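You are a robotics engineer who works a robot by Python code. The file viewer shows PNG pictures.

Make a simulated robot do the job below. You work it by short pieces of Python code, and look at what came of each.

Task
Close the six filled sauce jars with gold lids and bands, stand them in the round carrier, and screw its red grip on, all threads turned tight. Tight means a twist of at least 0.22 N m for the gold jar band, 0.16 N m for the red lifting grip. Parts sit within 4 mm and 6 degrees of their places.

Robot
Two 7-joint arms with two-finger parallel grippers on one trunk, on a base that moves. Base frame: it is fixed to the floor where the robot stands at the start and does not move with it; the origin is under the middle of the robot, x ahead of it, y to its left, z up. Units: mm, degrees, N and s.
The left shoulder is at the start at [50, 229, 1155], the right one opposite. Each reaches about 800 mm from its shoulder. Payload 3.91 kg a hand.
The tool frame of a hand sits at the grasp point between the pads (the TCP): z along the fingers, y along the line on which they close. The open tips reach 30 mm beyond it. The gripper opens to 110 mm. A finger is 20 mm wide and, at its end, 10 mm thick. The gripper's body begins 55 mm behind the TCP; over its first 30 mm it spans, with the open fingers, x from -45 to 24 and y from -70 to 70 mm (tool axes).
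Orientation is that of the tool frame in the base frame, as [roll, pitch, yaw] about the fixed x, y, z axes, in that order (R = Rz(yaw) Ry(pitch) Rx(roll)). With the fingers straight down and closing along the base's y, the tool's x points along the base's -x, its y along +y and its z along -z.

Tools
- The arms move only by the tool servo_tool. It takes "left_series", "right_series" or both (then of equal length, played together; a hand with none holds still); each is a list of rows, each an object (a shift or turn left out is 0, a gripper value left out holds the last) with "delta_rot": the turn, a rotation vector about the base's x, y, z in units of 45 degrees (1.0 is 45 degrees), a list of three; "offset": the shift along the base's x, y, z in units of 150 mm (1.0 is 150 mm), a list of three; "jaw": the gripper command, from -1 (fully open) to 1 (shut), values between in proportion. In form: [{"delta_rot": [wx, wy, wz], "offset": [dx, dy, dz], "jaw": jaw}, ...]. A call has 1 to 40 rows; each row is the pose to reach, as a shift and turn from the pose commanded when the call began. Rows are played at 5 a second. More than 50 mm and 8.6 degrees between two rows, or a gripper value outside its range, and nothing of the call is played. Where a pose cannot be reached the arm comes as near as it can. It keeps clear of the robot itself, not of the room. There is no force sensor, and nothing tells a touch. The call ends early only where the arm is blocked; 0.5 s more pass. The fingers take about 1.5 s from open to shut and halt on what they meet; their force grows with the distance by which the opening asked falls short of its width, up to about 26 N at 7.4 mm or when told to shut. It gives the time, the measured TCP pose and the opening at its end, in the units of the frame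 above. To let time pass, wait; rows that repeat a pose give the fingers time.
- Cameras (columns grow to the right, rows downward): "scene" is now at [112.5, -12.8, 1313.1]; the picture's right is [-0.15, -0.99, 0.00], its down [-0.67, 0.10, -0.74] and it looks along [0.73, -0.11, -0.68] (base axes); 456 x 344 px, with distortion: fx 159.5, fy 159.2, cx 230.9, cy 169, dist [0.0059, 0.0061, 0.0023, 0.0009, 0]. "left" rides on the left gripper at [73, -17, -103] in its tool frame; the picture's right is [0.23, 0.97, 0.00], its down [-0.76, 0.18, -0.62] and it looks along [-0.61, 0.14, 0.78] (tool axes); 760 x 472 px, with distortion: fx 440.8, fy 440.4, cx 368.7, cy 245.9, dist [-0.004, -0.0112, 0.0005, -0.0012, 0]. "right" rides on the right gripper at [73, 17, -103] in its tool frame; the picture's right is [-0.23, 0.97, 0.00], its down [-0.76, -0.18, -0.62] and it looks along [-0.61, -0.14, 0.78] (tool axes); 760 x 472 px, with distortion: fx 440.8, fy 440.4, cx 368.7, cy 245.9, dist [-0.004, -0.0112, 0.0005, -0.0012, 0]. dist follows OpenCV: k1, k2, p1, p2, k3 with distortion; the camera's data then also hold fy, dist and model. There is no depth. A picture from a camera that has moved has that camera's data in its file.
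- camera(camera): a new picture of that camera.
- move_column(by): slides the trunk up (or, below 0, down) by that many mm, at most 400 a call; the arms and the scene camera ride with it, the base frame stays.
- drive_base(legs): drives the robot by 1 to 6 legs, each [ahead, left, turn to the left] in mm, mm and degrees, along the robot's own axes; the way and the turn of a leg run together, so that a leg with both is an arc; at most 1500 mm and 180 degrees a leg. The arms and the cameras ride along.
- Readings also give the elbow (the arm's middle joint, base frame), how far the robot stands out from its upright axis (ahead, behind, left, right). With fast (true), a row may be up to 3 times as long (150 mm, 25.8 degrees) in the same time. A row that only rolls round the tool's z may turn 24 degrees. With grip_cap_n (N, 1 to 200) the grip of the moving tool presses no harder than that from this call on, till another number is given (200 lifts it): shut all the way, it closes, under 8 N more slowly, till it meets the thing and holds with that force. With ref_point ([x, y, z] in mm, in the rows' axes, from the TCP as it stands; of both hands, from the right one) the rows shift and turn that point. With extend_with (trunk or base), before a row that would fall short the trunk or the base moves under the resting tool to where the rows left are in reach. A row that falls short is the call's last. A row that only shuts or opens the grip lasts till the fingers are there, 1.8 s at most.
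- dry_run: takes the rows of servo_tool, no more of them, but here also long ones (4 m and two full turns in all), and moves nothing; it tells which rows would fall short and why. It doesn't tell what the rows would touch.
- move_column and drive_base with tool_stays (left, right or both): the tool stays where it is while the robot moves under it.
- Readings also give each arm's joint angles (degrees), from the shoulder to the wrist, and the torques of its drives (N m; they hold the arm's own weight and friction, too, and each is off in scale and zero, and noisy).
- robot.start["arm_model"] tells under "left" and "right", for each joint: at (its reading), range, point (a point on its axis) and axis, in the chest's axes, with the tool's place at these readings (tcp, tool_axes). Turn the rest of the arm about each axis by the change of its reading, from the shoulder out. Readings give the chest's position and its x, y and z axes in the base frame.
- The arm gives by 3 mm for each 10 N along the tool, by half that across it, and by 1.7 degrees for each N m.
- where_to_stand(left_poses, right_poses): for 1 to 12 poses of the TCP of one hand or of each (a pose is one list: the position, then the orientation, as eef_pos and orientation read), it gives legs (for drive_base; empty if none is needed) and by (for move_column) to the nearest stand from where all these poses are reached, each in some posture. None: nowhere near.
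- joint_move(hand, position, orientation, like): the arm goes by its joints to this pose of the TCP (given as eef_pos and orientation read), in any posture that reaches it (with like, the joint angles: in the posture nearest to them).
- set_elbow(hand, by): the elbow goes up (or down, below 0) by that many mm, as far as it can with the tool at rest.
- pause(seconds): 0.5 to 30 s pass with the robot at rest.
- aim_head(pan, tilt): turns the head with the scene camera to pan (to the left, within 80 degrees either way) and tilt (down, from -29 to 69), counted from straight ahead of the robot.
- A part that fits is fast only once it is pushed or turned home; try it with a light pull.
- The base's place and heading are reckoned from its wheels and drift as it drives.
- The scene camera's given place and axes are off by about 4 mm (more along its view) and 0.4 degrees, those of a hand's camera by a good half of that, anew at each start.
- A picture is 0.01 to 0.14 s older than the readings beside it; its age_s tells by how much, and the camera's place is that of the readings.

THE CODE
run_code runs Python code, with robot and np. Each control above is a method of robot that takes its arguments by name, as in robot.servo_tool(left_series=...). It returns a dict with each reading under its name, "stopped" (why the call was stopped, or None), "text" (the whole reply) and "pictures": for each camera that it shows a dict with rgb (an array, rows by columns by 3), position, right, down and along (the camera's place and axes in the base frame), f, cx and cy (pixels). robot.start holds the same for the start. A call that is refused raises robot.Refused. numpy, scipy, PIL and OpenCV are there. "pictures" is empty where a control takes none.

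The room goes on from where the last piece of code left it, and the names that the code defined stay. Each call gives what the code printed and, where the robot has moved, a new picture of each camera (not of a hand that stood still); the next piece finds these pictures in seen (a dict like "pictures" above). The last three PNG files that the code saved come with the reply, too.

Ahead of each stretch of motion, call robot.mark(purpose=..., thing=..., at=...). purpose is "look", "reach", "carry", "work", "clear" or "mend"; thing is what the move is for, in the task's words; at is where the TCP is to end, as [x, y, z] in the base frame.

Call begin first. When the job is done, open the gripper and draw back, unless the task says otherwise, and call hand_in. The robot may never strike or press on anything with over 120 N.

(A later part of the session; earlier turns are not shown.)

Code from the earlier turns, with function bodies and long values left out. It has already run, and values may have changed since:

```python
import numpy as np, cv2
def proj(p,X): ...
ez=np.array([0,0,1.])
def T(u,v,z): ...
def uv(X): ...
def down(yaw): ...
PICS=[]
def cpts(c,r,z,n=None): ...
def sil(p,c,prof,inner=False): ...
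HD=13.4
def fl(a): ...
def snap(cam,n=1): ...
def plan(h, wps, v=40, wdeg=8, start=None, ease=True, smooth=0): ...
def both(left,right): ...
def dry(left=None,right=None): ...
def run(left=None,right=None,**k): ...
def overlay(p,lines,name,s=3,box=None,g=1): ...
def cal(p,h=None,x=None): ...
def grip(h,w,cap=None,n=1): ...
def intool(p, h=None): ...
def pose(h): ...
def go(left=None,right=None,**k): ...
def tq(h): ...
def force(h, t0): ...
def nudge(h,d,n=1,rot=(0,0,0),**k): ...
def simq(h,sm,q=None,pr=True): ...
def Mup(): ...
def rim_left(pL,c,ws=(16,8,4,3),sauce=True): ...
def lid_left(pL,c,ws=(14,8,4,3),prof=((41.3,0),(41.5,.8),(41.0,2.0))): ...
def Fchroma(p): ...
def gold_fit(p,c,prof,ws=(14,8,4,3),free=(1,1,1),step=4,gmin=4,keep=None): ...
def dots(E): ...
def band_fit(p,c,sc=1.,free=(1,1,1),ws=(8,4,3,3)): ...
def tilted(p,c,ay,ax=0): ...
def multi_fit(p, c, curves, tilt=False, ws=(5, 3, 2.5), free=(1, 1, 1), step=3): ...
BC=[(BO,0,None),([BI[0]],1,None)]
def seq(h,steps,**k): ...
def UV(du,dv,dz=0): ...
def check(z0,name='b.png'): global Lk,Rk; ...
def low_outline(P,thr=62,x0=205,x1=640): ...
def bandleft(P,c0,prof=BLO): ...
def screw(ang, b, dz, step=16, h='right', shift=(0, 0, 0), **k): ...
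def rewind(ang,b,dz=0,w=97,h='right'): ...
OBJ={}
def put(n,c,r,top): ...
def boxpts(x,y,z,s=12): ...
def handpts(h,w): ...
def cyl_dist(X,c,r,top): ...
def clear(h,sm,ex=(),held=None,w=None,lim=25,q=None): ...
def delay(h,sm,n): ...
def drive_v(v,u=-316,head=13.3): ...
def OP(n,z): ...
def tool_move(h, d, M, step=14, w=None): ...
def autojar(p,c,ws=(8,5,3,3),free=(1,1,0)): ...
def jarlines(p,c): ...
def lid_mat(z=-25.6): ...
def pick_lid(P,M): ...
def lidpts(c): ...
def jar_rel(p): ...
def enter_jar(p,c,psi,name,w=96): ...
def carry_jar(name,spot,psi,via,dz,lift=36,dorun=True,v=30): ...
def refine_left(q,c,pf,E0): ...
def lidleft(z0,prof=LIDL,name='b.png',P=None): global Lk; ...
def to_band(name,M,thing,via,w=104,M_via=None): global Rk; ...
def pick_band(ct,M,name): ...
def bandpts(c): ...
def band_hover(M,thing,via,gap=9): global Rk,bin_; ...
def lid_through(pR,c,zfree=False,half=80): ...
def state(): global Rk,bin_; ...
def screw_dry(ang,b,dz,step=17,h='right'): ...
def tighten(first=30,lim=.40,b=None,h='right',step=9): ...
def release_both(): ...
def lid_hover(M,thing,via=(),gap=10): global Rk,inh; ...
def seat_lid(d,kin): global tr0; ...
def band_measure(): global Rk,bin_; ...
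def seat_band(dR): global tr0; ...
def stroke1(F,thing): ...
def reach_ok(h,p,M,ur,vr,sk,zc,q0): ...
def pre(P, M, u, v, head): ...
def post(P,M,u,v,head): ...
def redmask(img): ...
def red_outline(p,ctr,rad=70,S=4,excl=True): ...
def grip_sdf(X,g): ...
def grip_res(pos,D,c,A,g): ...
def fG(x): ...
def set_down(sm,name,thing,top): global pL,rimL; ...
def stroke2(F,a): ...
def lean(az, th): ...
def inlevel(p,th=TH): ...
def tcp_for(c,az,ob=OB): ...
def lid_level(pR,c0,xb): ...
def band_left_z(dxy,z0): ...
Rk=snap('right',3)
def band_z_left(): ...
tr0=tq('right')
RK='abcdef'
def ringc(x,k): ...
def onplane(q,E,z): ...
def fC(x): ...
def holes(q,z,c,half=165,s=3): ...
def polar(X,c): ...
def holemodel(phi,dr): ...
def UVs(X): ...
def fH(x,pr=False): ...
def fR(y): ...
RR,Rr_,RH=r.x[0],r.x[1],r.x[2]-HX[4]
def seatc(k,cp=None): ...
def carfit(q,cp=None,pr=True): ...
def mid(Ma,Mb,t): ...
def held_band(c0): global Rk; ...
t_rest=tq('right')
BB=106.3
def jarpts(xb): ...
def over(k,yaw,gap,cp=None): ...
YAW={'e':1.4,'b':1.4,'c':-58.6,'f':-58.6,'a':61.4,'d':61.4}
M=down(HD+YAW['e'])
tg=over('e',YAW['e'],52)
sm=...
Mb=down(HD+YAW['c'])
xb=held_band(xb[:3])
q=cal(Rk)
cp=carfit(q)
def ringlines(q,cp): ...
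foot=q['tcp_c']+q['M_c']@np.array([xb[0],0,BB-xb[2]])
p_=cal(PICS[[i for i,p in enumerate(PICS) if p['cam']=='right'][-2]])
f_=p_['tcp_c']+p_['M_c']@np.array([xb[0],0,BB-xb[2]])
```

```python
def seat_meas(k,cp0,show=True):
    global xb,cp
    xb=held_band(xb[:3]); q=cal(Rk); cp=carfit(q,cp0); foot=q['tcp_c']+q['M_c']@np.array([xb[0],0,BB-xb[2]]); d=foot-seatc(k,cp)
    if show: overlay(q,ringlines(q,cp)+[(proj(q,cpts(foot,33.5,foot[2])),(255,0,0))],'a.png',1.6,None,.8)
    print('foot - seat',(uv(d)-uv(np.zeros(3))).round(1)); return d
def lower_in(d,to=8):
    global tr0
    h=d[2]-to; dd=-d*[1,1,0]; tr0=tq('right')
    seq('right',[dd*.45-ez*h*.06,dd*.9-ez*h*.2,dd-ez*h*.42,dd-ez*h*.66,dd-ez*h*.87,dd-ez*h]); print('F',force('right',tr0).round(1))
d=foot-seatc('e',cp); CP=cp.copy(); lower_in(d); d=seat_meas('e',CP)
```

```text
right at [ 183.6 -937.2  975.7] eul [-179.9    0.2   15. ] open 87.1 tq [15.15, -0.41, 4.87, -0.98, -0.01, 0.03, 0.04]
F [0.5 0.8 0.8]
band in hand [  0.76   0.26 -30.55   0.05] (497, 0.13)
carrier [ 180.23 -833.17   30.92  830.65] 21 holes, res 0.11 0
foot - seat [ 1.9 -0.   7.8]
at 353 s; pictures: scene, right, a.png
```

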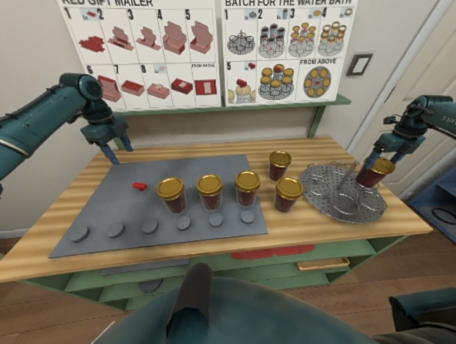

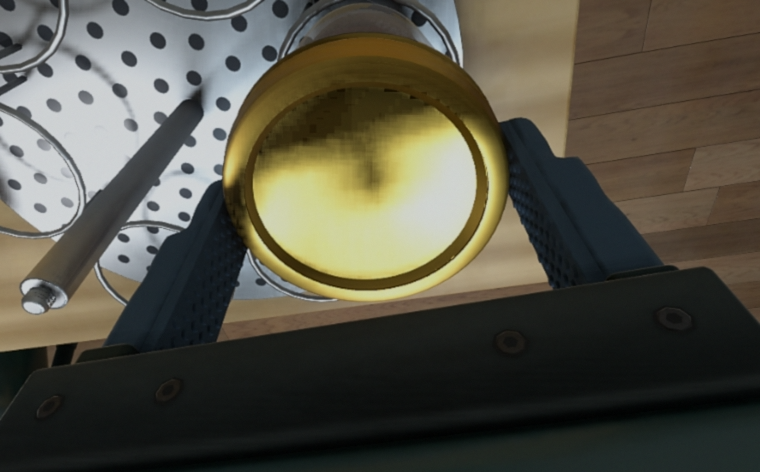

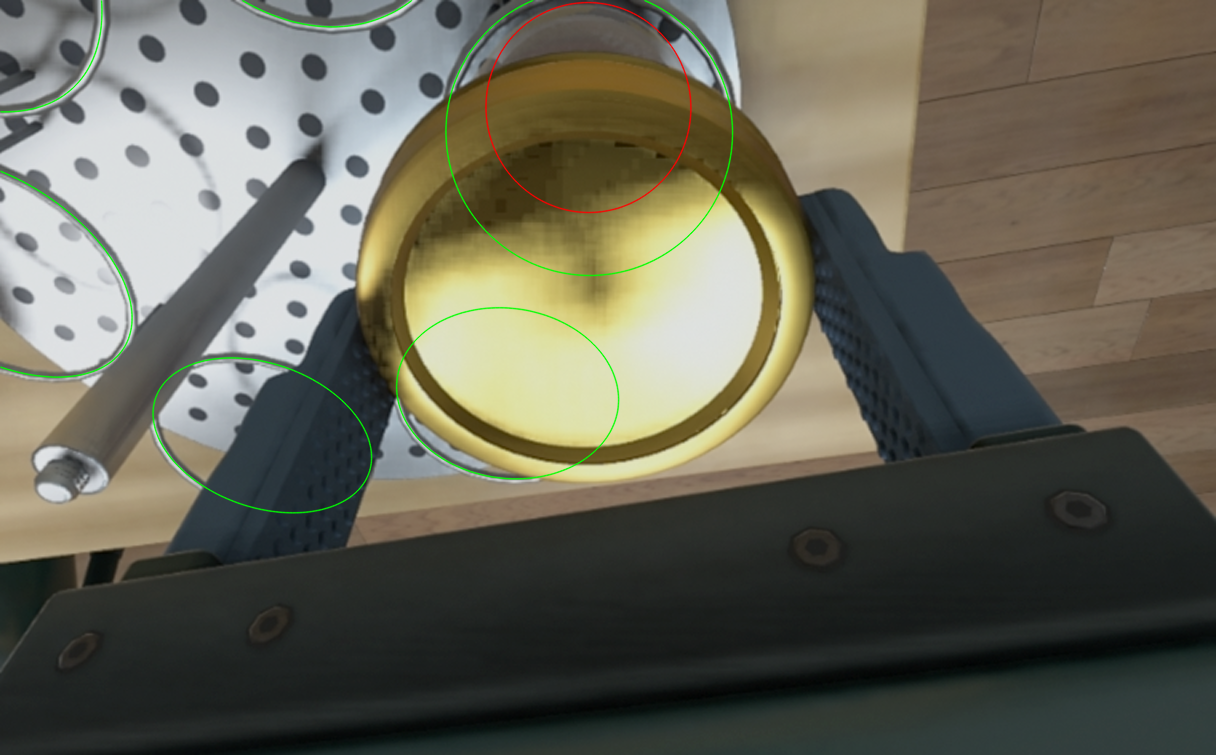

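```python
PE1=Rk
def touch_down(d):
    dd=-d*[1,1,0]; t0=tq('right'); h=d[2]+2.2
    seq('right',[dd*.9-ez*h*.4,dd-ez*h*.75,dd-ez*h]); F=force('right',t0); print('F',F.round(1))
    for i in range(3):
        if F[2]>3.5: break
        nudge('right',[0,0,-1.5]); F=force('right',t0); print('F',F.round(1))
    return F
F=touch_down(d); d=seat_meas('e',cp)
```

```text
right at [ 179.5 -938.   965.3] eul [-180.    -0.    14.9] open 87.1 tq [13.54, 0.44, 4.74, -1.38, -0.01, -0.08, -0.05]
F [-0.2  0.7  2.6]
right at [ 180.2 -937.4  965.4] eul [179.8  -0.   14.9] open 87.1 q7 -21.0 tq [13.44, 0.4, 3.75, -0.8, 0.13, -0.11, -0.02]
F [-0.5  0.1  4.9]
band in hand [  0.73   0.27 -30.54  -0.01] (483, 0.13)
carrier [ 179.92 -833.91   30.94  831.09] 24 holes, res 0.07 1
foot - seat [-1.2 -0.1 -2.1]
at 355 s; pictures: scene, right, a.png
```

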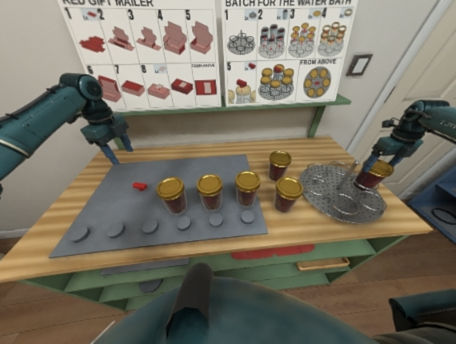

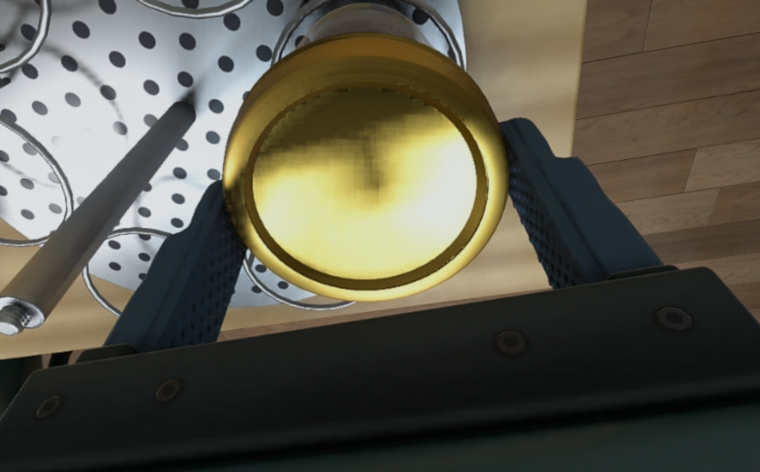

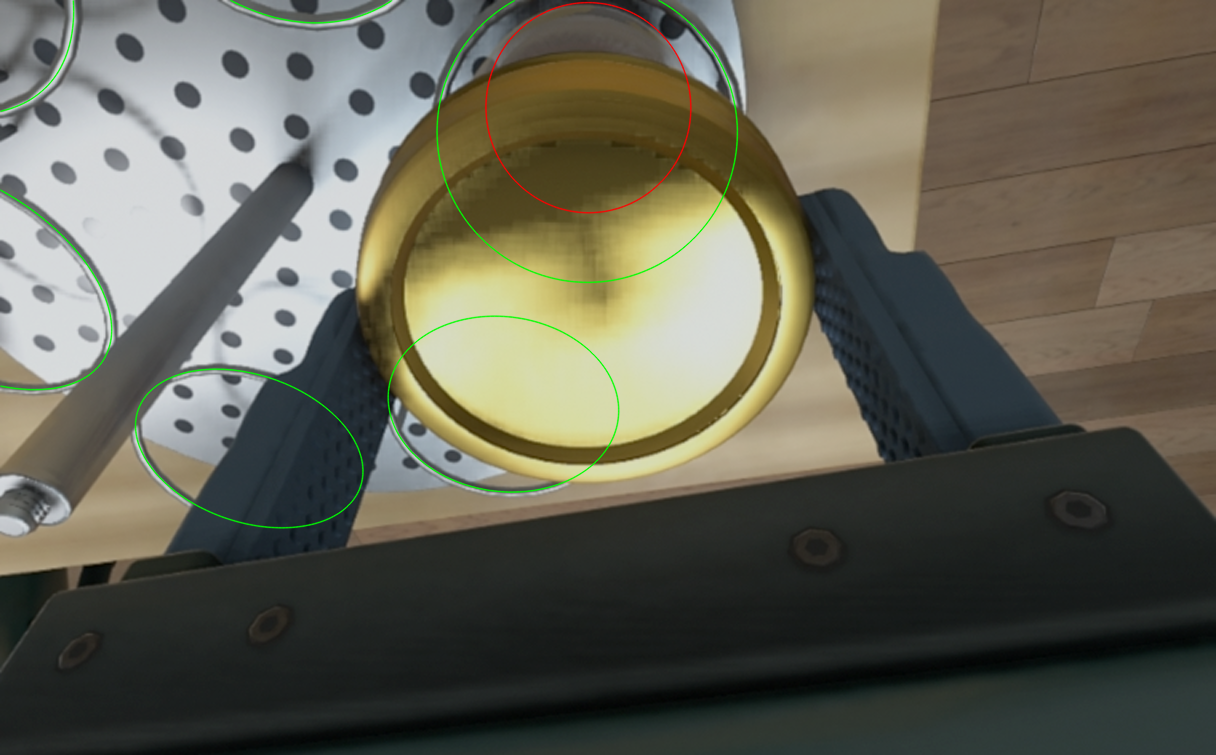

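```python
CP=cp.copy(); put('post',T(CP[0],CP[1],0),9,983); put('carrier',T(CP[0],CP[1],0),150,867)
def fetch(name,k,prev,via=()):
    # let go of the jar in ring prev and go over the jar name
    global Rk
    p0,M0=pose('right'); robot.mark(purpose='clear',thing='closed sauce jar',at=fl(p0+ez*60)); put('ring '+prev,p0,45,956)
    zb=OBJ[name][2]-20; M=down(HD+YAW[k]); tg=OP(name,zb+75)
    sm=plan('right',[(p0+ez*48,None,100,18)]+list(via)+[(tg,M,104,36)],smooth=1.2); b=clear('right',sm,w=100,lim=30)
    r=robot.dry_run(**both(None,sm))
    if 'every row is in reach' not in r['text'] or min(v[0] for n,v in b.items() if n!='ring '+prev)<12: raise RuntimeError(r['text'])
    grip('right',100); robot.mark(purpose='reach',thing='closed sauce jar',at=fl(OP(name,zb+25))); run(right=sm)
    return see_jar(OP(name,zb))
def see_jar(c0):
    global Rk
    Rk=snap('right',3); p=cal(Rk); pR=intool(Rk); c=(p['M_c'].T@(c0-p['tcp_c']))*[1,-1,-1]
    fits=[multi_fit(pR,c+[a,b,0],BC,False,ws=(10,6,3,2.5)) for a in (-6,0,6) for b in (-6,0,6)]; x,e,_=min(fits,key=lambda f:f[1][1]-.0003*f[1][0])
    print('band in tool',x,e,'at',uv(p['tcp_c']+p['M_c']@(x[:3]*[1,-1,-1])).round(1))
    overlay(pR,[(sil(pR,x[:3],pr_,i),(255,0,0)) for pr_,i,_ in BC],'a.png',1.5,None,.8); return x[:3]
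p0,M0=pose('right')
ct=fetch('B','f','e',[(T(150,-880,1040),down(HD-5),104,30),(T(140,-700,1040),down(HD-25),104,44),(T(160,-300,1030),down(HD-55),104,46)])
```

```text
sim end [ 95. -18. -98.  44. -80.  87. 122.] max err 0.0 elb [  21. -432. 1212.]
right clearance {'post': (12.8, 'hand', 3), 'ring e': (4.9, 'hand', 0), 'B': (26.0, 'hand', 22)}
right opening 100.8 tq [11.77, -0.33, 3.8, -1.02, 0.07, -0.05, -0.06]
right at [ 172.  -170.7 1010.9] err [0.3 1.7 2.9] [ 0.1  0.1 -0.2] open 103.5 q [96.5, -18.3, -99.9, 43.4, -77.0, 86.3, 121.7] tq [16.53, 1.68, 3.67, -1.19, -0.11, -0.05, 0.03] elb [  19. -428. 1216.]
band in tool [  2.8   -4.64 -78.63   0.  ] (394, 0.17) at [ 169.1 -175.5  932.3]
at 361 s; pictures: scene, right, a.png
```

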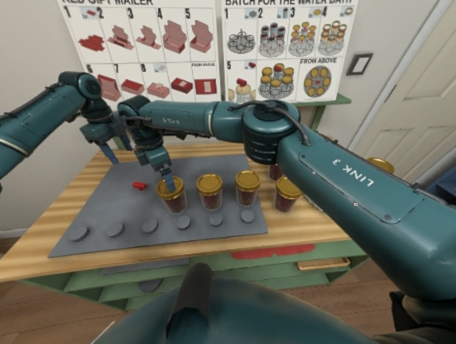

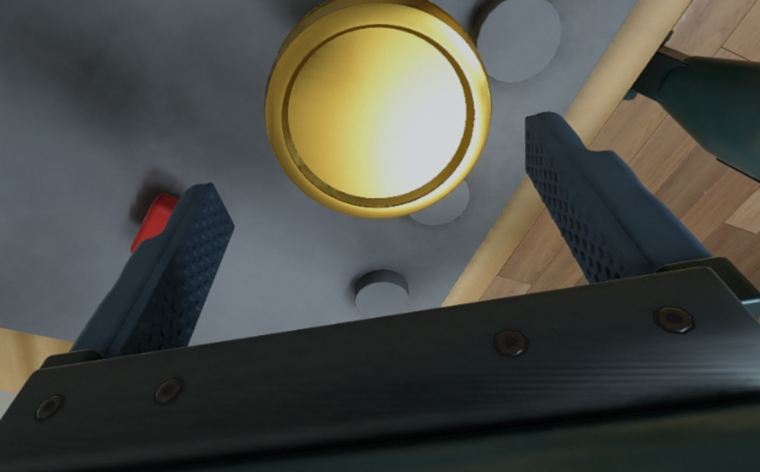

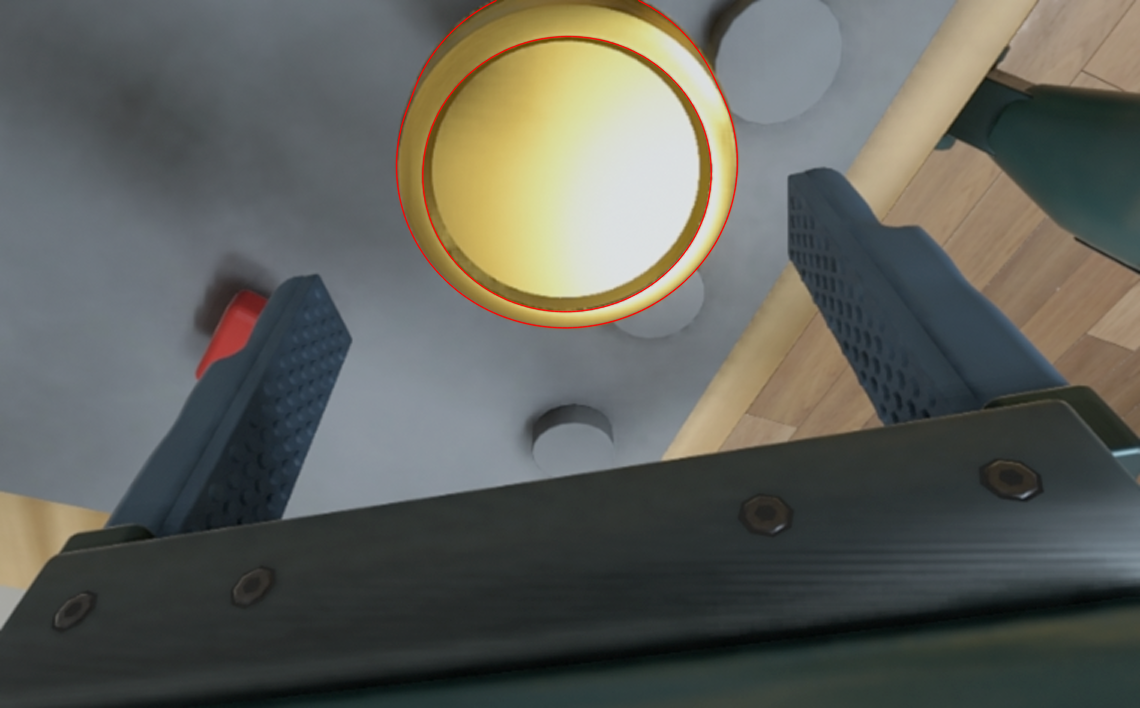

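```python
def take(name,ct,k):
    global xb,t_rest
    go(right=tool_move('right',ct-[0,0,-28.5],down(HD+YAW[k]),step=15))
    x=held_band([0,0,-28.5])
    if abs(x[0])>3.5 or abs(x[1])>3.5 or not(-33<x[2]<-23): raise RuntimeError('check the grip')
    grip('right',0,200); xb=held_band([x[0],0,x[2]]); t_rest=tq('right'); OBJ.pop(name)
def carry(k,via,zc=None,dorun=True):
    p0,M0=pose('right'); M=down(HD+YAW[k]); tg=over(k,YAW[k],52)
    sm=plan('right',[(p0+ez*8,None,None,5)]+list(via)+[(tg,M,None,22)],smooth=1.2); b=clear('right',sm,held=jarpts(xb),lim=40); print(len(sm),'rows')
    r=robot.dry_run(**both(None,sm+plan('right',[(over(k,YAW[k],-4),M,None,30)],start=sm[-1][:2])))
    if 'every row is in reach' not in r['text'] or min(v[0] for n,v in b.items() if n!='bench')<10: raise RuntimeError(r['text'])
    if not dorun: return sm
    robot.mark(purpose='carry',thing='closed sauce jar',at=fl(over(k,YAW[k],0))); run(right=sm); return seat_meas(k,CP)
take('B',ct,'f'); p0=pose('right')[0]; u0,v0,_=uv(p0)
viaB=[(p0+ez*120,None,None,32),(T(u0-8,v0-45,1110),None,None,34),(T(125,-640,1106),None,None,42),(T(92,-790,1060),None,None,36),(T(92,-870,1035),None,None,28)]
sm=carry('f',viaB,dorun=False)
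```

```text
right at [ 169.6 -175.2  958.6] err [ 0.1  0.2 -2.2] [ 0.2 -0.1  0.4] open 103.5 q [91.6, -17.1, -102.9, 46.0, -79.5, 81.3, 122.7] tq [16.44, 1.2, 3.67, -0.87, -0.03, -0.02, 0.0] elb [  23. -437. 1191.]
band in hand [  1.15   0.26 -26.46  -0.17] (525, 0.09)
right opening 88.0 tq [15.97, 0.81, 3.89, -1.09, 0.01, 0.05, 0.01]
band in hand [  0.98   0.24 -26.68  -0.12] (516, 0.09)
sim end [ 105.   86. -103.   83.  -89.   93.   58.] max err 0.0 elb [-209. -864. 1191.]
right clearance {'peg3': (21.2, 'held', 1), 'E': (16.2, 'held', 6), 'D': (21.9, 'held', 13), 'C': (25.0, 'held', 17), 'post': (35.9, 'hand', 24), 'carrier': (16.1, 'held', 26), 'ring e': (16.9, 'held', 26)}
27 rows
at 363 s; pictures: scene, right
```

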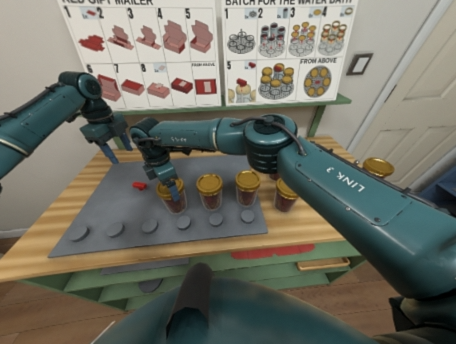

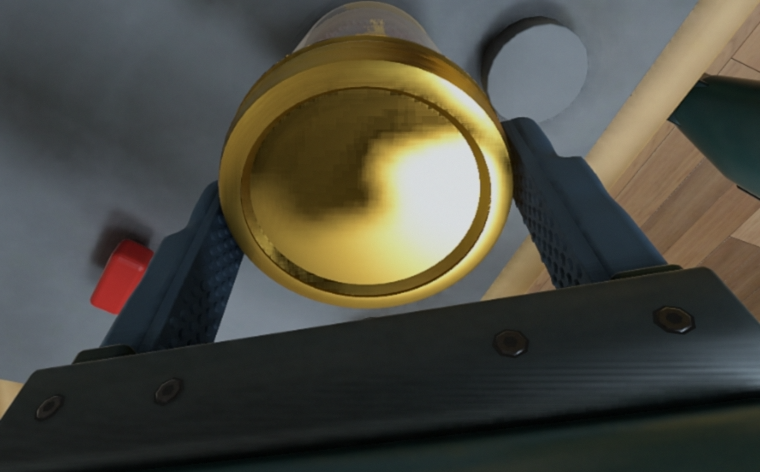

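```python
viaB=[(p0+ez*132,None,None,32),(T(u0-8,v0-45,1110),None,None,34),(T(125,-640,1106),None,None,42),(T(92,-790,1060),None,None,36),(T(91,-865,1035),None,None,28)]
d=carry('f',viaB)
```

```text
sim end [ 105.   86. -103.   83.  -89.   93.   58.] max err 0.0 elb [-209. -864. 1191.]
right clearance {'peg3': (21.2, 'held', 1), 'E': (19.4, 'held', 6), 'D': (22.0, 'held', 14), 'C': (24.2, 'held', 18), 'post': (35.6, 'hand', 25), 'carrier': (16.1, 'held', 27), 'ring e': (16.9, 'held', 27)}
28 rows
right at [  91.8 -888.5 1016.7] err [ 1.8 -1.7  0.6] [-0.3 -0.  -0. ] open 88.0 q [101.6, 85.7, -99.1, 82.8, -89.8, 92.5, 57.9] tq [10.64, -3.38, 7.79, 0.05, -0.02, 0.05, 0.02] elb [-209. -863. 1194.]
band in hand [  1.04   0.19 -26.6   -0.08] (516, 0.13)
carrier [ 180.47 -833.1    31.01  830.96] 29 holes, res 0.1 0
foot - seat [ 0.9 -3.2 53. ]
at 370 s; pictures: scene, right, a.png
```

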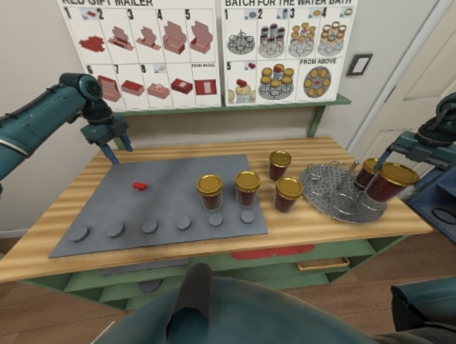

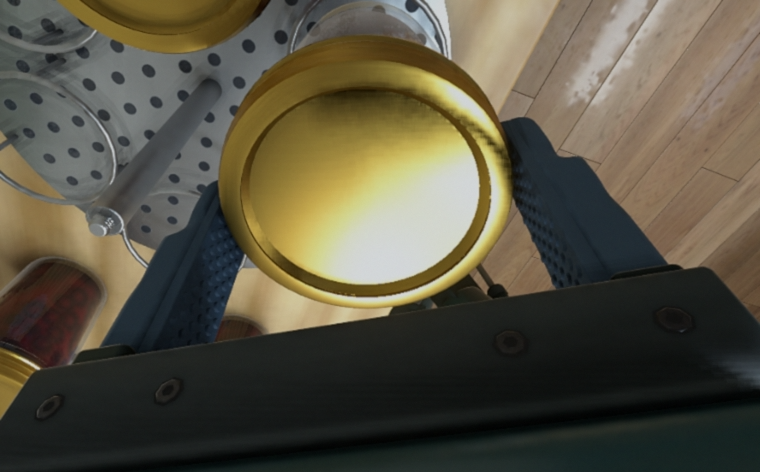

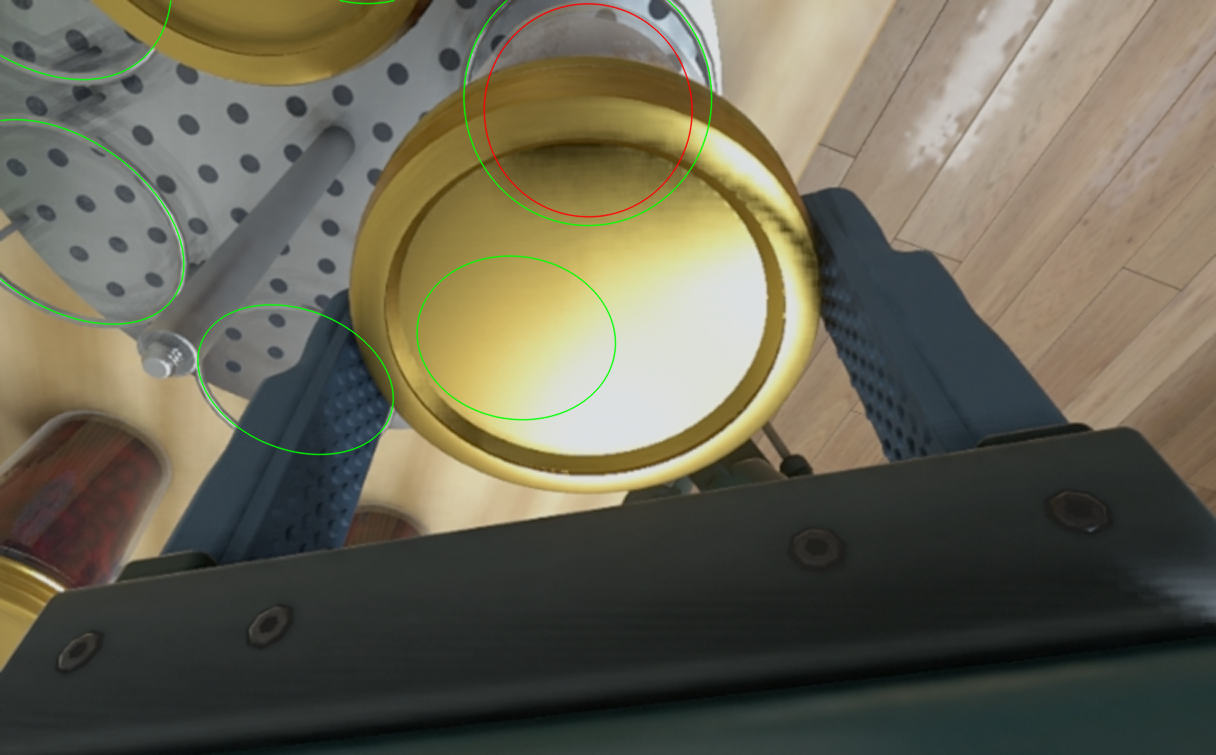

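```python
def touch_down(d):
    dd=-d*[.8,.8,0]; t0=tq('right'); h=d[2]+3.6
    seq('right',[dd*.9-ez*h*.4,dd-ez*h*.75,dd-ez*h]); F=force('right',t0); print('F',F.round(1))
    for i in range(3):
        if F[2]>3.: break
        nudge('right',[0,0,-1.5]); F=force('right',t0); print('F',F.round(1))
    return F
def stand_in(k,d):
    lower_in(d,6); d=seat_meas(k,cp)
    if np.hypot(*d[:2])>3.5 or not(1<d[2]<11): raise RuntimeError('look at the ring')
    touch_down(d); return seat_meas(k,cp)
PF0=Rk; d=stand_in('f',d)
```

```text
right at [  91.3 -884.3  970. ] eul [179.9  -0.2 -45.1] open 88.0 tq [10.5, -0.78, 7.83, -0.12, -0.07, -0.03, -0.05]
F [ 0.3  0.9 -0. ]
band in hand [  1.05   0.2  -26.63  -0.11] (516, 0.12)
carrier [ 180.45 -833.05   31.    831.01] 21 holes, res 0.09 0
foot - seat [0.5 0.7 5.9]
right at [  89.8 -885.5  960.9] eul [-179.8   -0.3  -45.2] open 88.0 tq [8.98, -0.52, 7.0, -0.08, 0.02, 0.12, -0.03]
F [ 0.8 -0.4  2.7]
right at [  89.6 -883.1  961.4] eul [-179.9   -0.3  -45.2] open 88.0 q7 58.6 tq [7.43, -0.47, 5.79, 0.26, 0.15, 0.12, -0.01]
F [ 0.8 -1.1  6.8]
band in hand [  1.04   0.19 -26.65  -0.09] (517, 0.11)
carrier [ 181.07 -832.77   31.    831.92] 17 holes, res 0.09 0
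foot - seat [-1.2  1.1 -2.6]
at 373 s; pictures: scene, right, a.png
```

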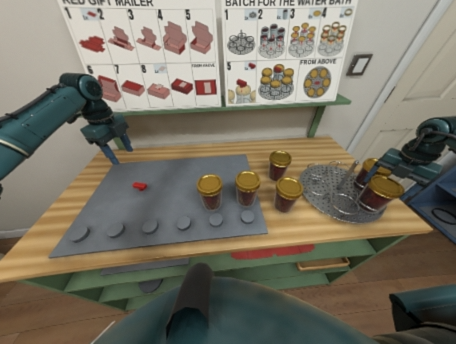

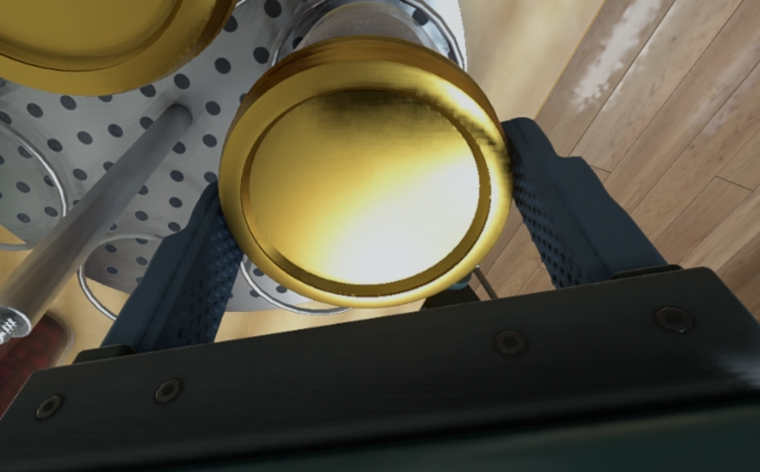

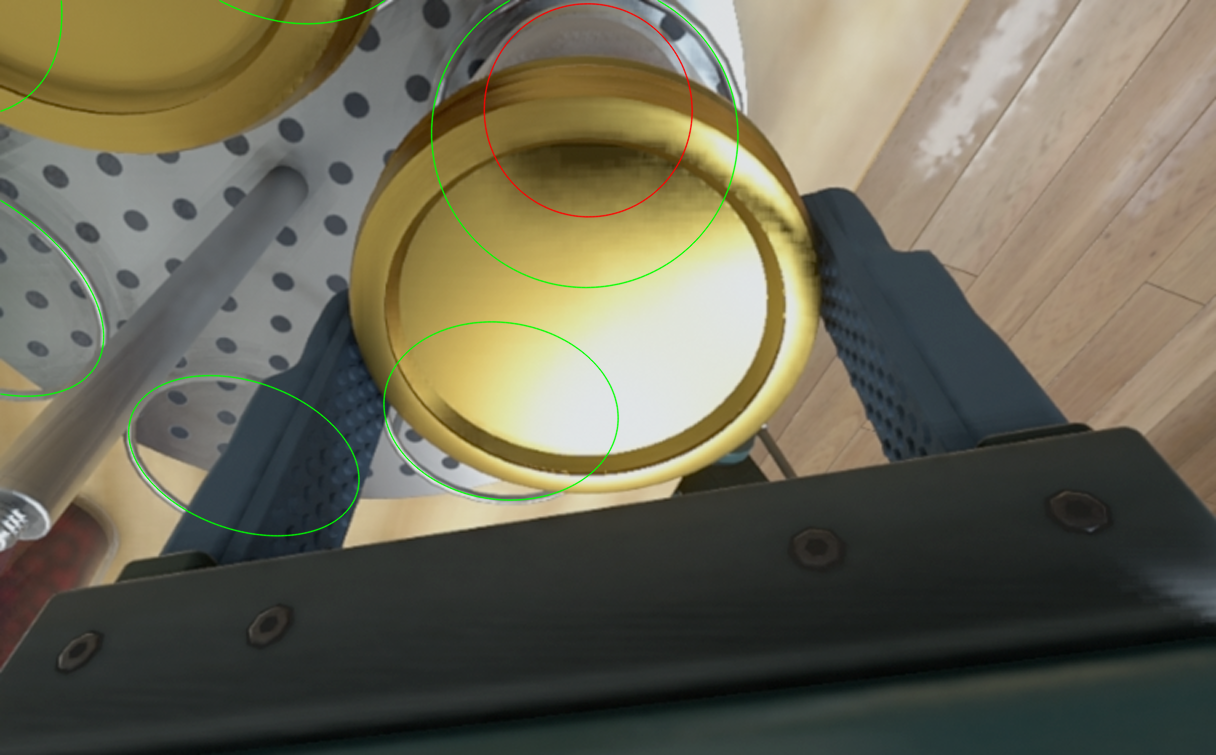

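```python
def touch_down(d):
    dd=-d*[.8,.8,0]; t0=tq('right'); h=d[2]+4.6
    seq('right',[dd*.9-ez*h*.4,dd-ez*h*.75,dd-ez*h]); F=force('right',t0); print('F',F.round(1))
    for i in range(3):
        if F[2]>2.5: break
        nudge('right',[0,0,-1.5]); F=force('right',t0); print('F',F.round(1))
    return F
CP=np.array([180.4,-833.2,31.0,831.0])
for n_ in 'ED': put(n_,OP(n_,0)+UV(-3,-2),45,953)
ct=fetch('E','a','f',[(T(88,-850,1038),down(HD-48),104,26),(T(110,-650,1035),down(HD+5),104,44),(T(155,-400,1025),down(HD+52),104,44)])
```

```text
sim end [ 94.  10. -94.  78. -85.  88.   9.] max err 0.0 elb [  46. -582. 1209.]
right clearance {'post': (26.9, 'hand', 3), 'ring f': (4.9, 'hand', 0), 'E': (26.0, 'hand', 21)}
right opening 100.1 tq [7.28, -1.06, 5.55, -0.41, 0.05, -0.06, -0.06]
right at [ 169.9 -306.7 1007.7] err [ 2.1  0.5 -0.3] [-0.3 -0.2 -0.1] open 104.3 q [93.9, 10.1, -93.7, 77.9, -85.9, 88.1, 8.6] tq [15.87, 1.08, 5.59, -0.27, -0.11, -0.1, 0.06] elb [  48. -580. 1206.]
band in tool [ -2.99  -0.55 -76.64   0.  ] (426, 0.15) at [ 169.1 -311.3  930.8]
at 379 s; pictures: scene, right, a.png
```

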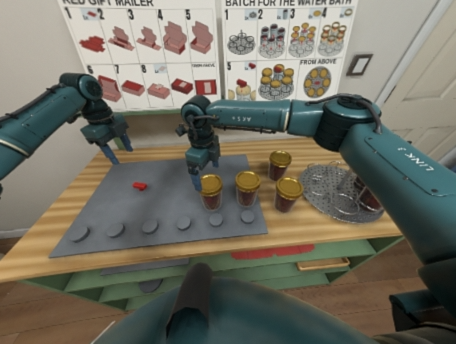

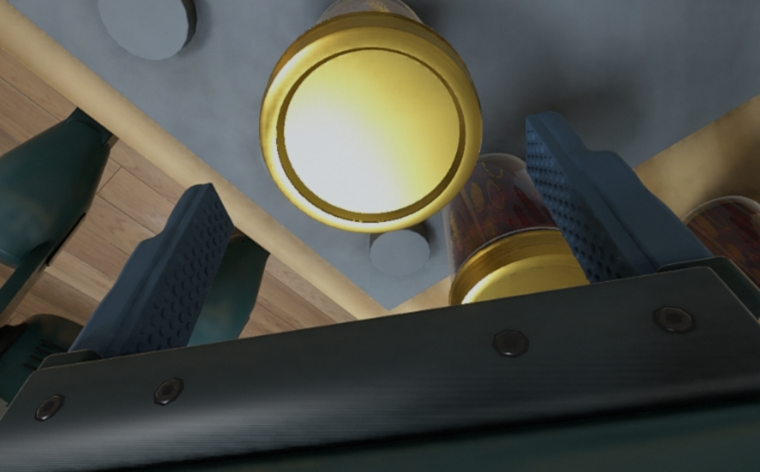

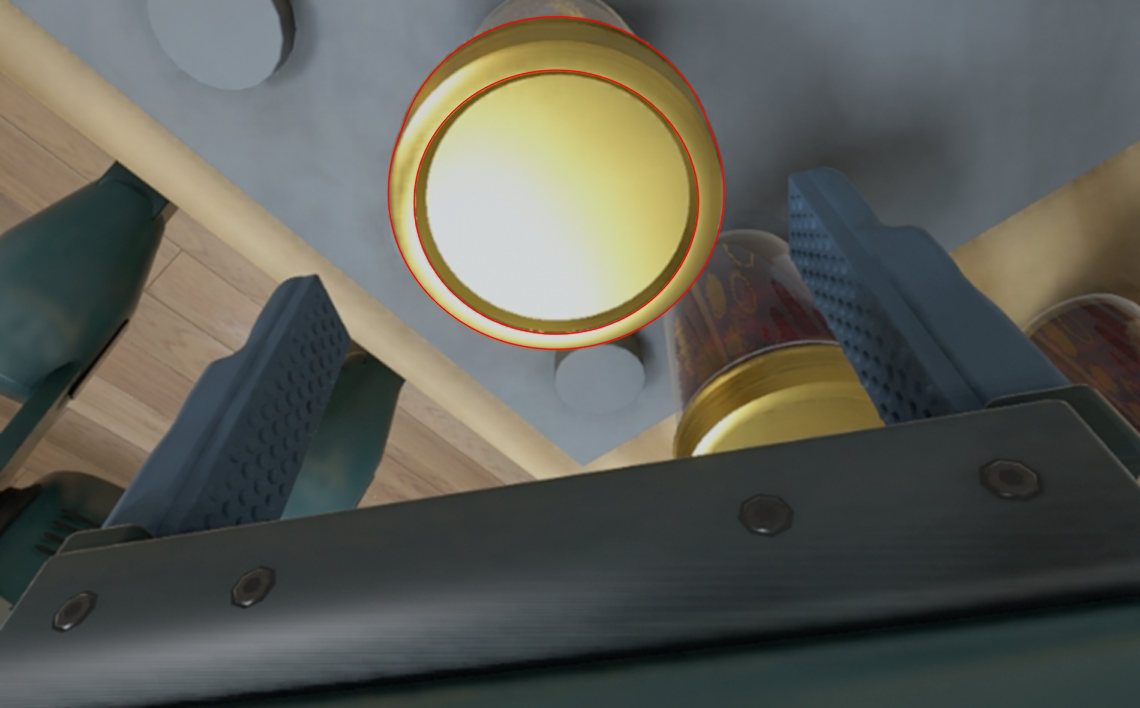

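```python
take('E',ct,'a'); p0=pose('right')[0]; u0,v0,_=uv(p0)
d=carry('a',[(p0+ez*132,None,None,32),(T(u0-8,v0-45,1110),None,None,34),(T(120,-630,1104),None,None,42),(T(93,-755,1062),None,None,32)])
```

```text
right at [ 167.4 -312.   960.6] err [-1.1 -2.5  1. ] [ 0.2 -0.  -0.2] open 104.3 q [89.5, 11.2, -96.3, 79.2, -89.4, 83.4, 9.1] tq [16.2, 0.72, 5.56, -0.33, -0.08, -0.08, -0.02] elb [  46. -584. 1182.]
band in hand [  2.76  -0.69 -28.15   0.1 ] (538, 0.09)
right opening 88.1 tq [15.26, -0.59, 5.56, 0.16, 0.51, 0.27, -0.07]
band in hand [  2.61   0.16 -28.41   0.18] (517, 0.09)
sim end [ 96.  85. -93. 101. -89.  93. -43.] max err 0.0 elb [-202. -862. 1191.]
right clearance {'peg4': (13.6, 'held', 0), 'D': (17.9, 'held', 6), 'C': (16.9, 'held', 14), 'carrier': (16.0, 'held', 21), 'ring f': (14.8, 'held', 21)}
22 rows
right at [  89.3 -784.7 1018.1] err [0.7 0.7 0.3] [ 0.2  0.1 -0.2] open 88.1 q [91.9, 84.6, -88.6, 101.0, -88.9, 93.1, -42.5] tq [11.03, -0.41, 7.84, -0.18, 0.07, 0.06, 0.02] elb [-200. -863. 1192.]
band in hand [  2.69   0.15 -28.25   0.15] (511, 0.1)
carrier [ 180.74 -835.03   31.06  830.51] 16 holes, res 0.1 1
foot - seat [ 0.3  3.2 53.8]
at 387 s; pictures: scene, right, a.png
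```

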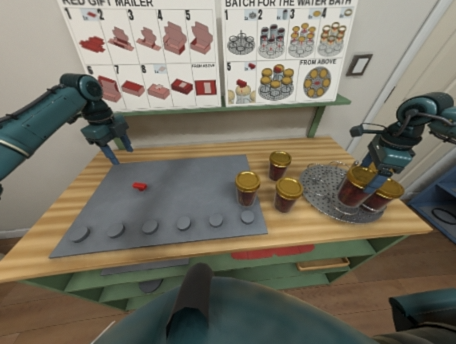

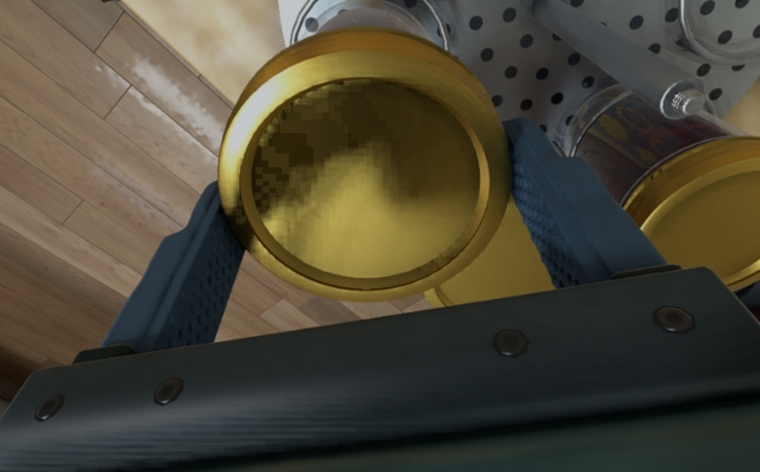

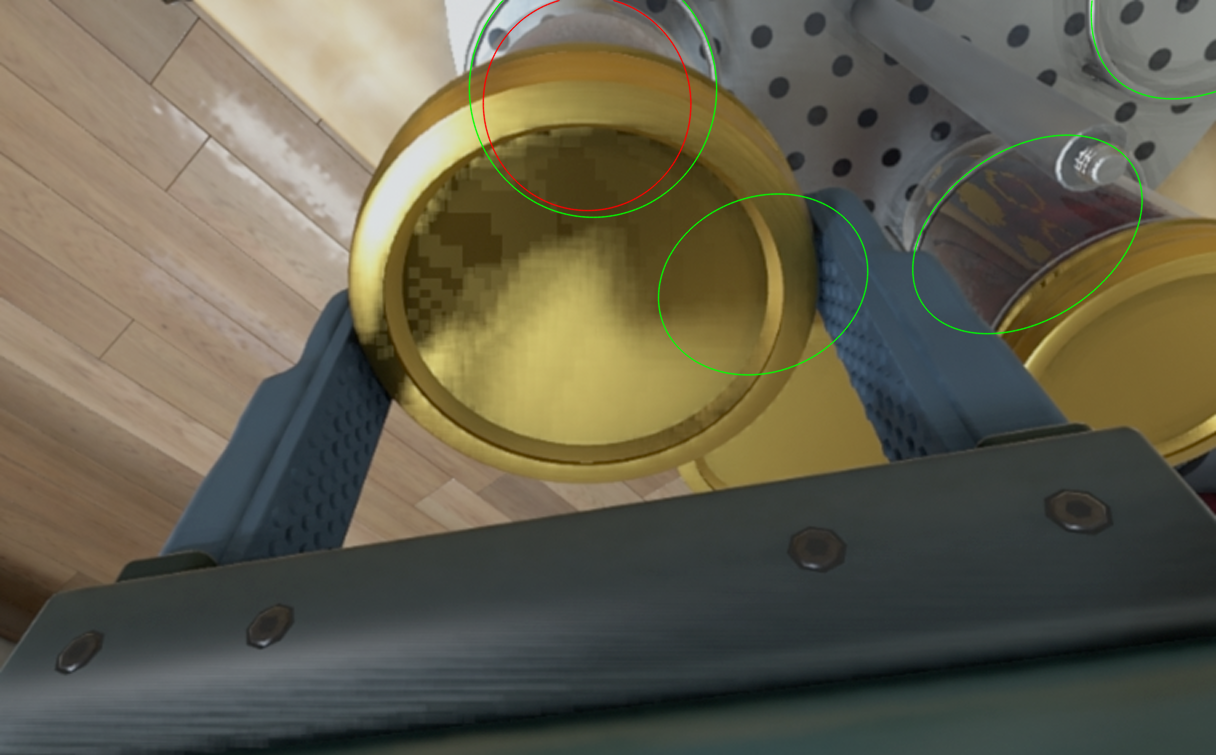

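```python
PA0=Rk; d=stand_in('a',d)
```

```text
right at [  89.  -785.9  970.6] eul [-179.8   -0.2   74.6] open 88.1 tq [10.19, 0.71, 7.7, -0.22, -0.02, -0.05, -0.05]
F [-0.4  0.5  1.2]
band in hand [  2.62   0.13 -28.34   0.26] (507, 0.1)
carrier [ 178.67 -834.85   31.06  830.81] 13 holes, res 0.09 1
foot - seat [1.  1.  5.6]
right at [  88.5 -788.   962.4] eul [-179.9   -0.3   74.6] open 88.1 tq [9.12, 0.8, 7.01, -0.31, -0.09, -0.17, -0.05]
F [-0.6  0.2  2.9]
band in hand [  2.62   0.13 -28.36   0.22] (507, 0.09)
carrier [ 179.6  -834.49   31.    830.34] 12 holes, res 0.07 1
foot - seat [ 0.2 -1.  -2.5]
at 389 s; pictures: scene, right, a.png
```

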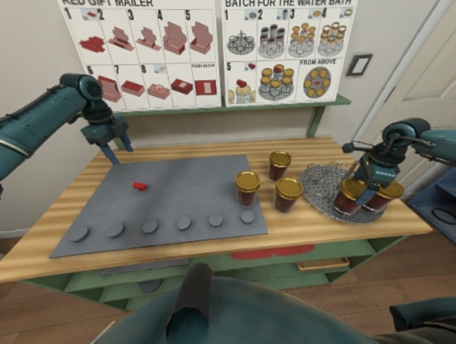

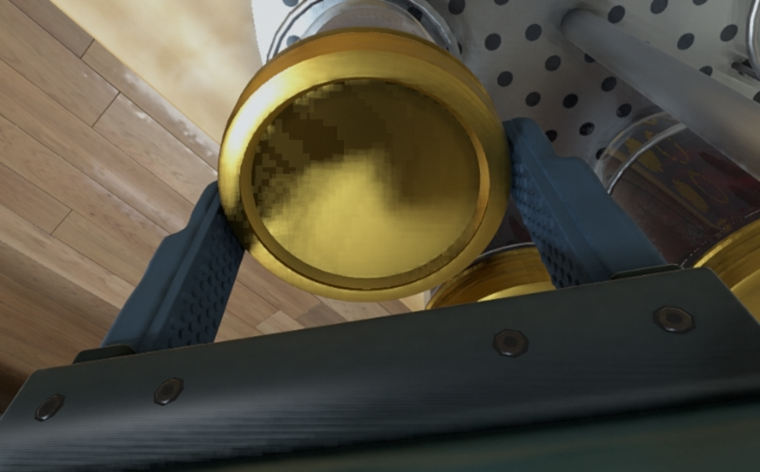

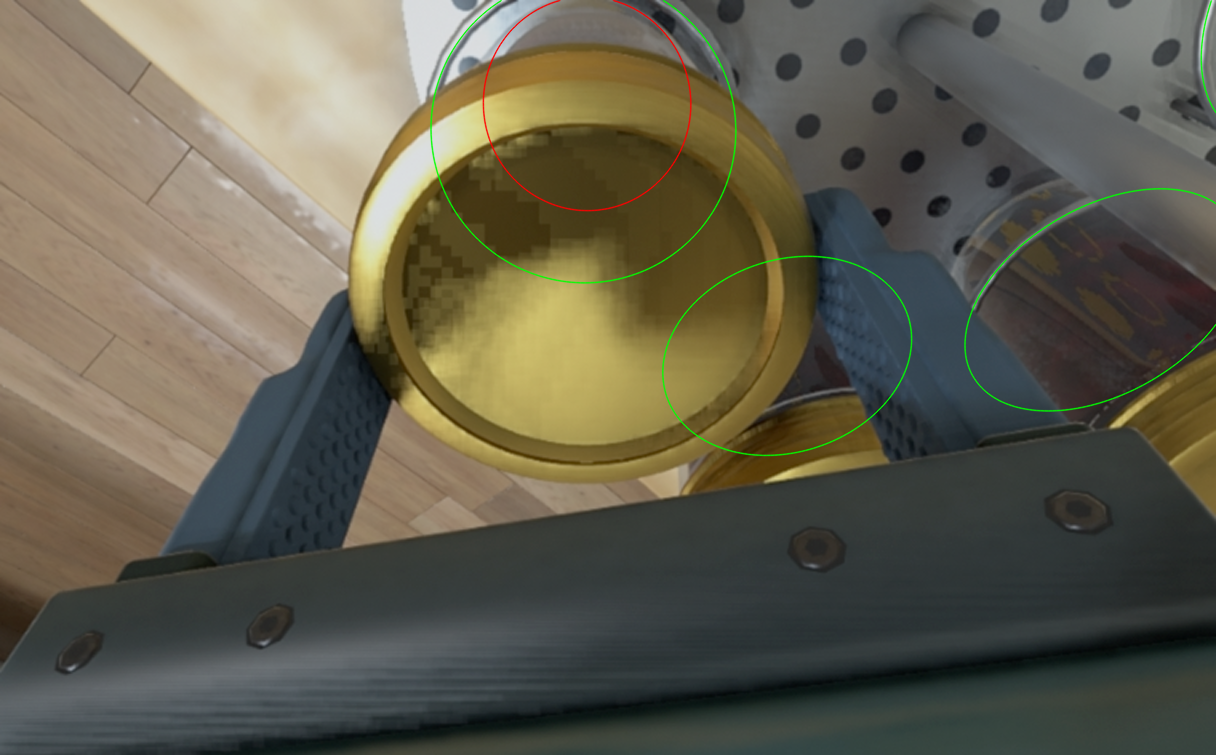

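```python
CP=np.array([180.2,-834,31.0,830.8]); YAW.update(c=121.4,b=181.4)
for n_ in 'FC': put(n_,OP(n_,0)+UV(-5,-2),45,943)
ct=fetch('F','c','a',[(T(105,-755,1030),down(HD+70),104,26),(T(220,-650,1020),down(HD+105),104,40)])
```

```text
sim end [ 89.  35. -89.  58. -91.  90. -97.] max err 0.0 elb [   9. -708. 1186.]
right clearance {'post': (27.4, 'hand', 0), 'ring f': (27.9, 'hand', 0), 'ring a': (5.0, 'hand', 1), 'F': (26.0, 'hand', 12)}
right opening 100.1 tq [7.82, 1.08, 5.75, 0.06, 0.0, 0.02, -0.02]
right at [ 288.1 -602.3  993. ] err [-1.5 -1.7 -5. ] [-0.5 -0.1  0.2] open 104.2 q [90.8, 35.2, -92.9, 57.9, -88.5, 88.6, -96.6] tq [16.68, -0.25, 4.74, -0.44, 0.09, 0.1, -0.03] elb [   9. -707. 1191.]
band in tool [ -2.46  -0.96 -71.43   0.  ] (434, 0.13) at [ 290.  -604.9  921.7]
at 394 s; pictures: scene, right, a.png
```

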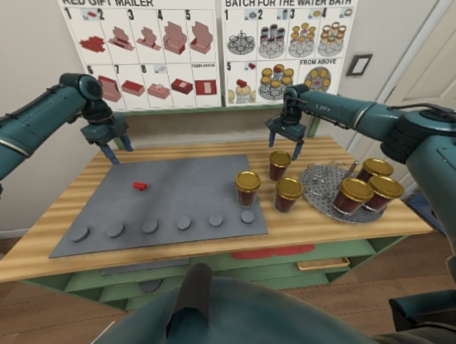

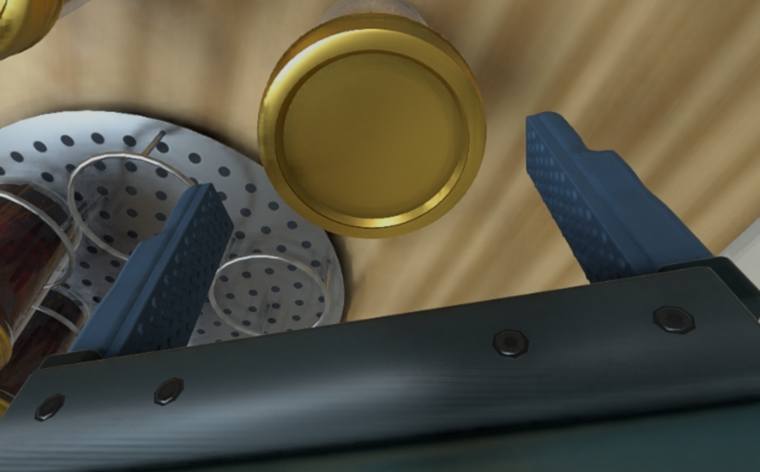

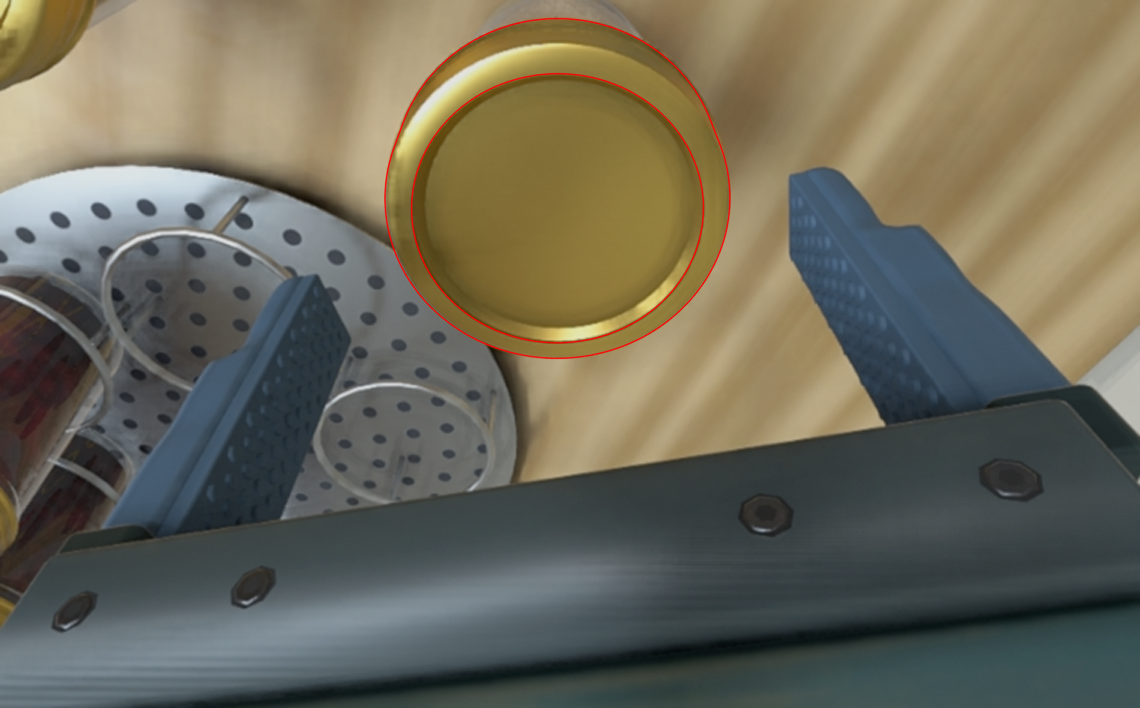

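```python
take('F',ct+[0,0,-2],'c'); p0=pose('right')[0]; u0,v0,_=uv(p0)
d=carry('c',[(p0+ez*60,None,None,24),(T(u0-4,v0-45,1024),None,None,30),(T(274,-745,1022),None,None,32)])
```

```text
right at [ 290.4 -604.4  949.9] err [ 0.2 -0.   1.8] [-0.1 -0.  -0.4] open 104.2 q [86.5, 34.7, -93.3, 56.2, -89.4, 84.0, -97.3] tq [17.04, 0.43, 4.59, -0.22, 0.0, -0.02, -0.03] elb [   8. -707. 1170.]
band in hand [  0.06  -0.56 -27.66   0.17] (524, 0.1)
right opening 88.0 tq [17.05, 1.1, 4.52, -0.28, 0.0, 0.15, 0.0]
band in hand [ -0.06   0.19 -28.57   0.18] (494, 0.1)
sim end [  93.   48.  -92.   46.  -88.   91. -121.] max err 0.0 elb [ -31. -764. 1200.]
right clearance {'carrier': (15.8, 'held', 11)}
12 rows
right at [ 272.1 -778.8 1017.4] err [ 2.5  2.3 -0.3] [-0.1  0.1 -0.3] open 88.0 q [92.5, 47.1, -91.1, 45.4, -89.3, 91.8, -120.5] tq [20.19, -0.33, 5.67, -0.34, 0.01, 0.14, -0.03] elb [ -27. -761. 1197.]
band in hand [  0.1    0.17 -28.38  -0.  ] (490, 0.1)
carrier [ 182.23 -835.79   31.09  832.13] 14 holes, res 0.1 1
foot - seat [ 1.4  2.9 51.9]
at 400 s; pictures: scene, right, a.png
```

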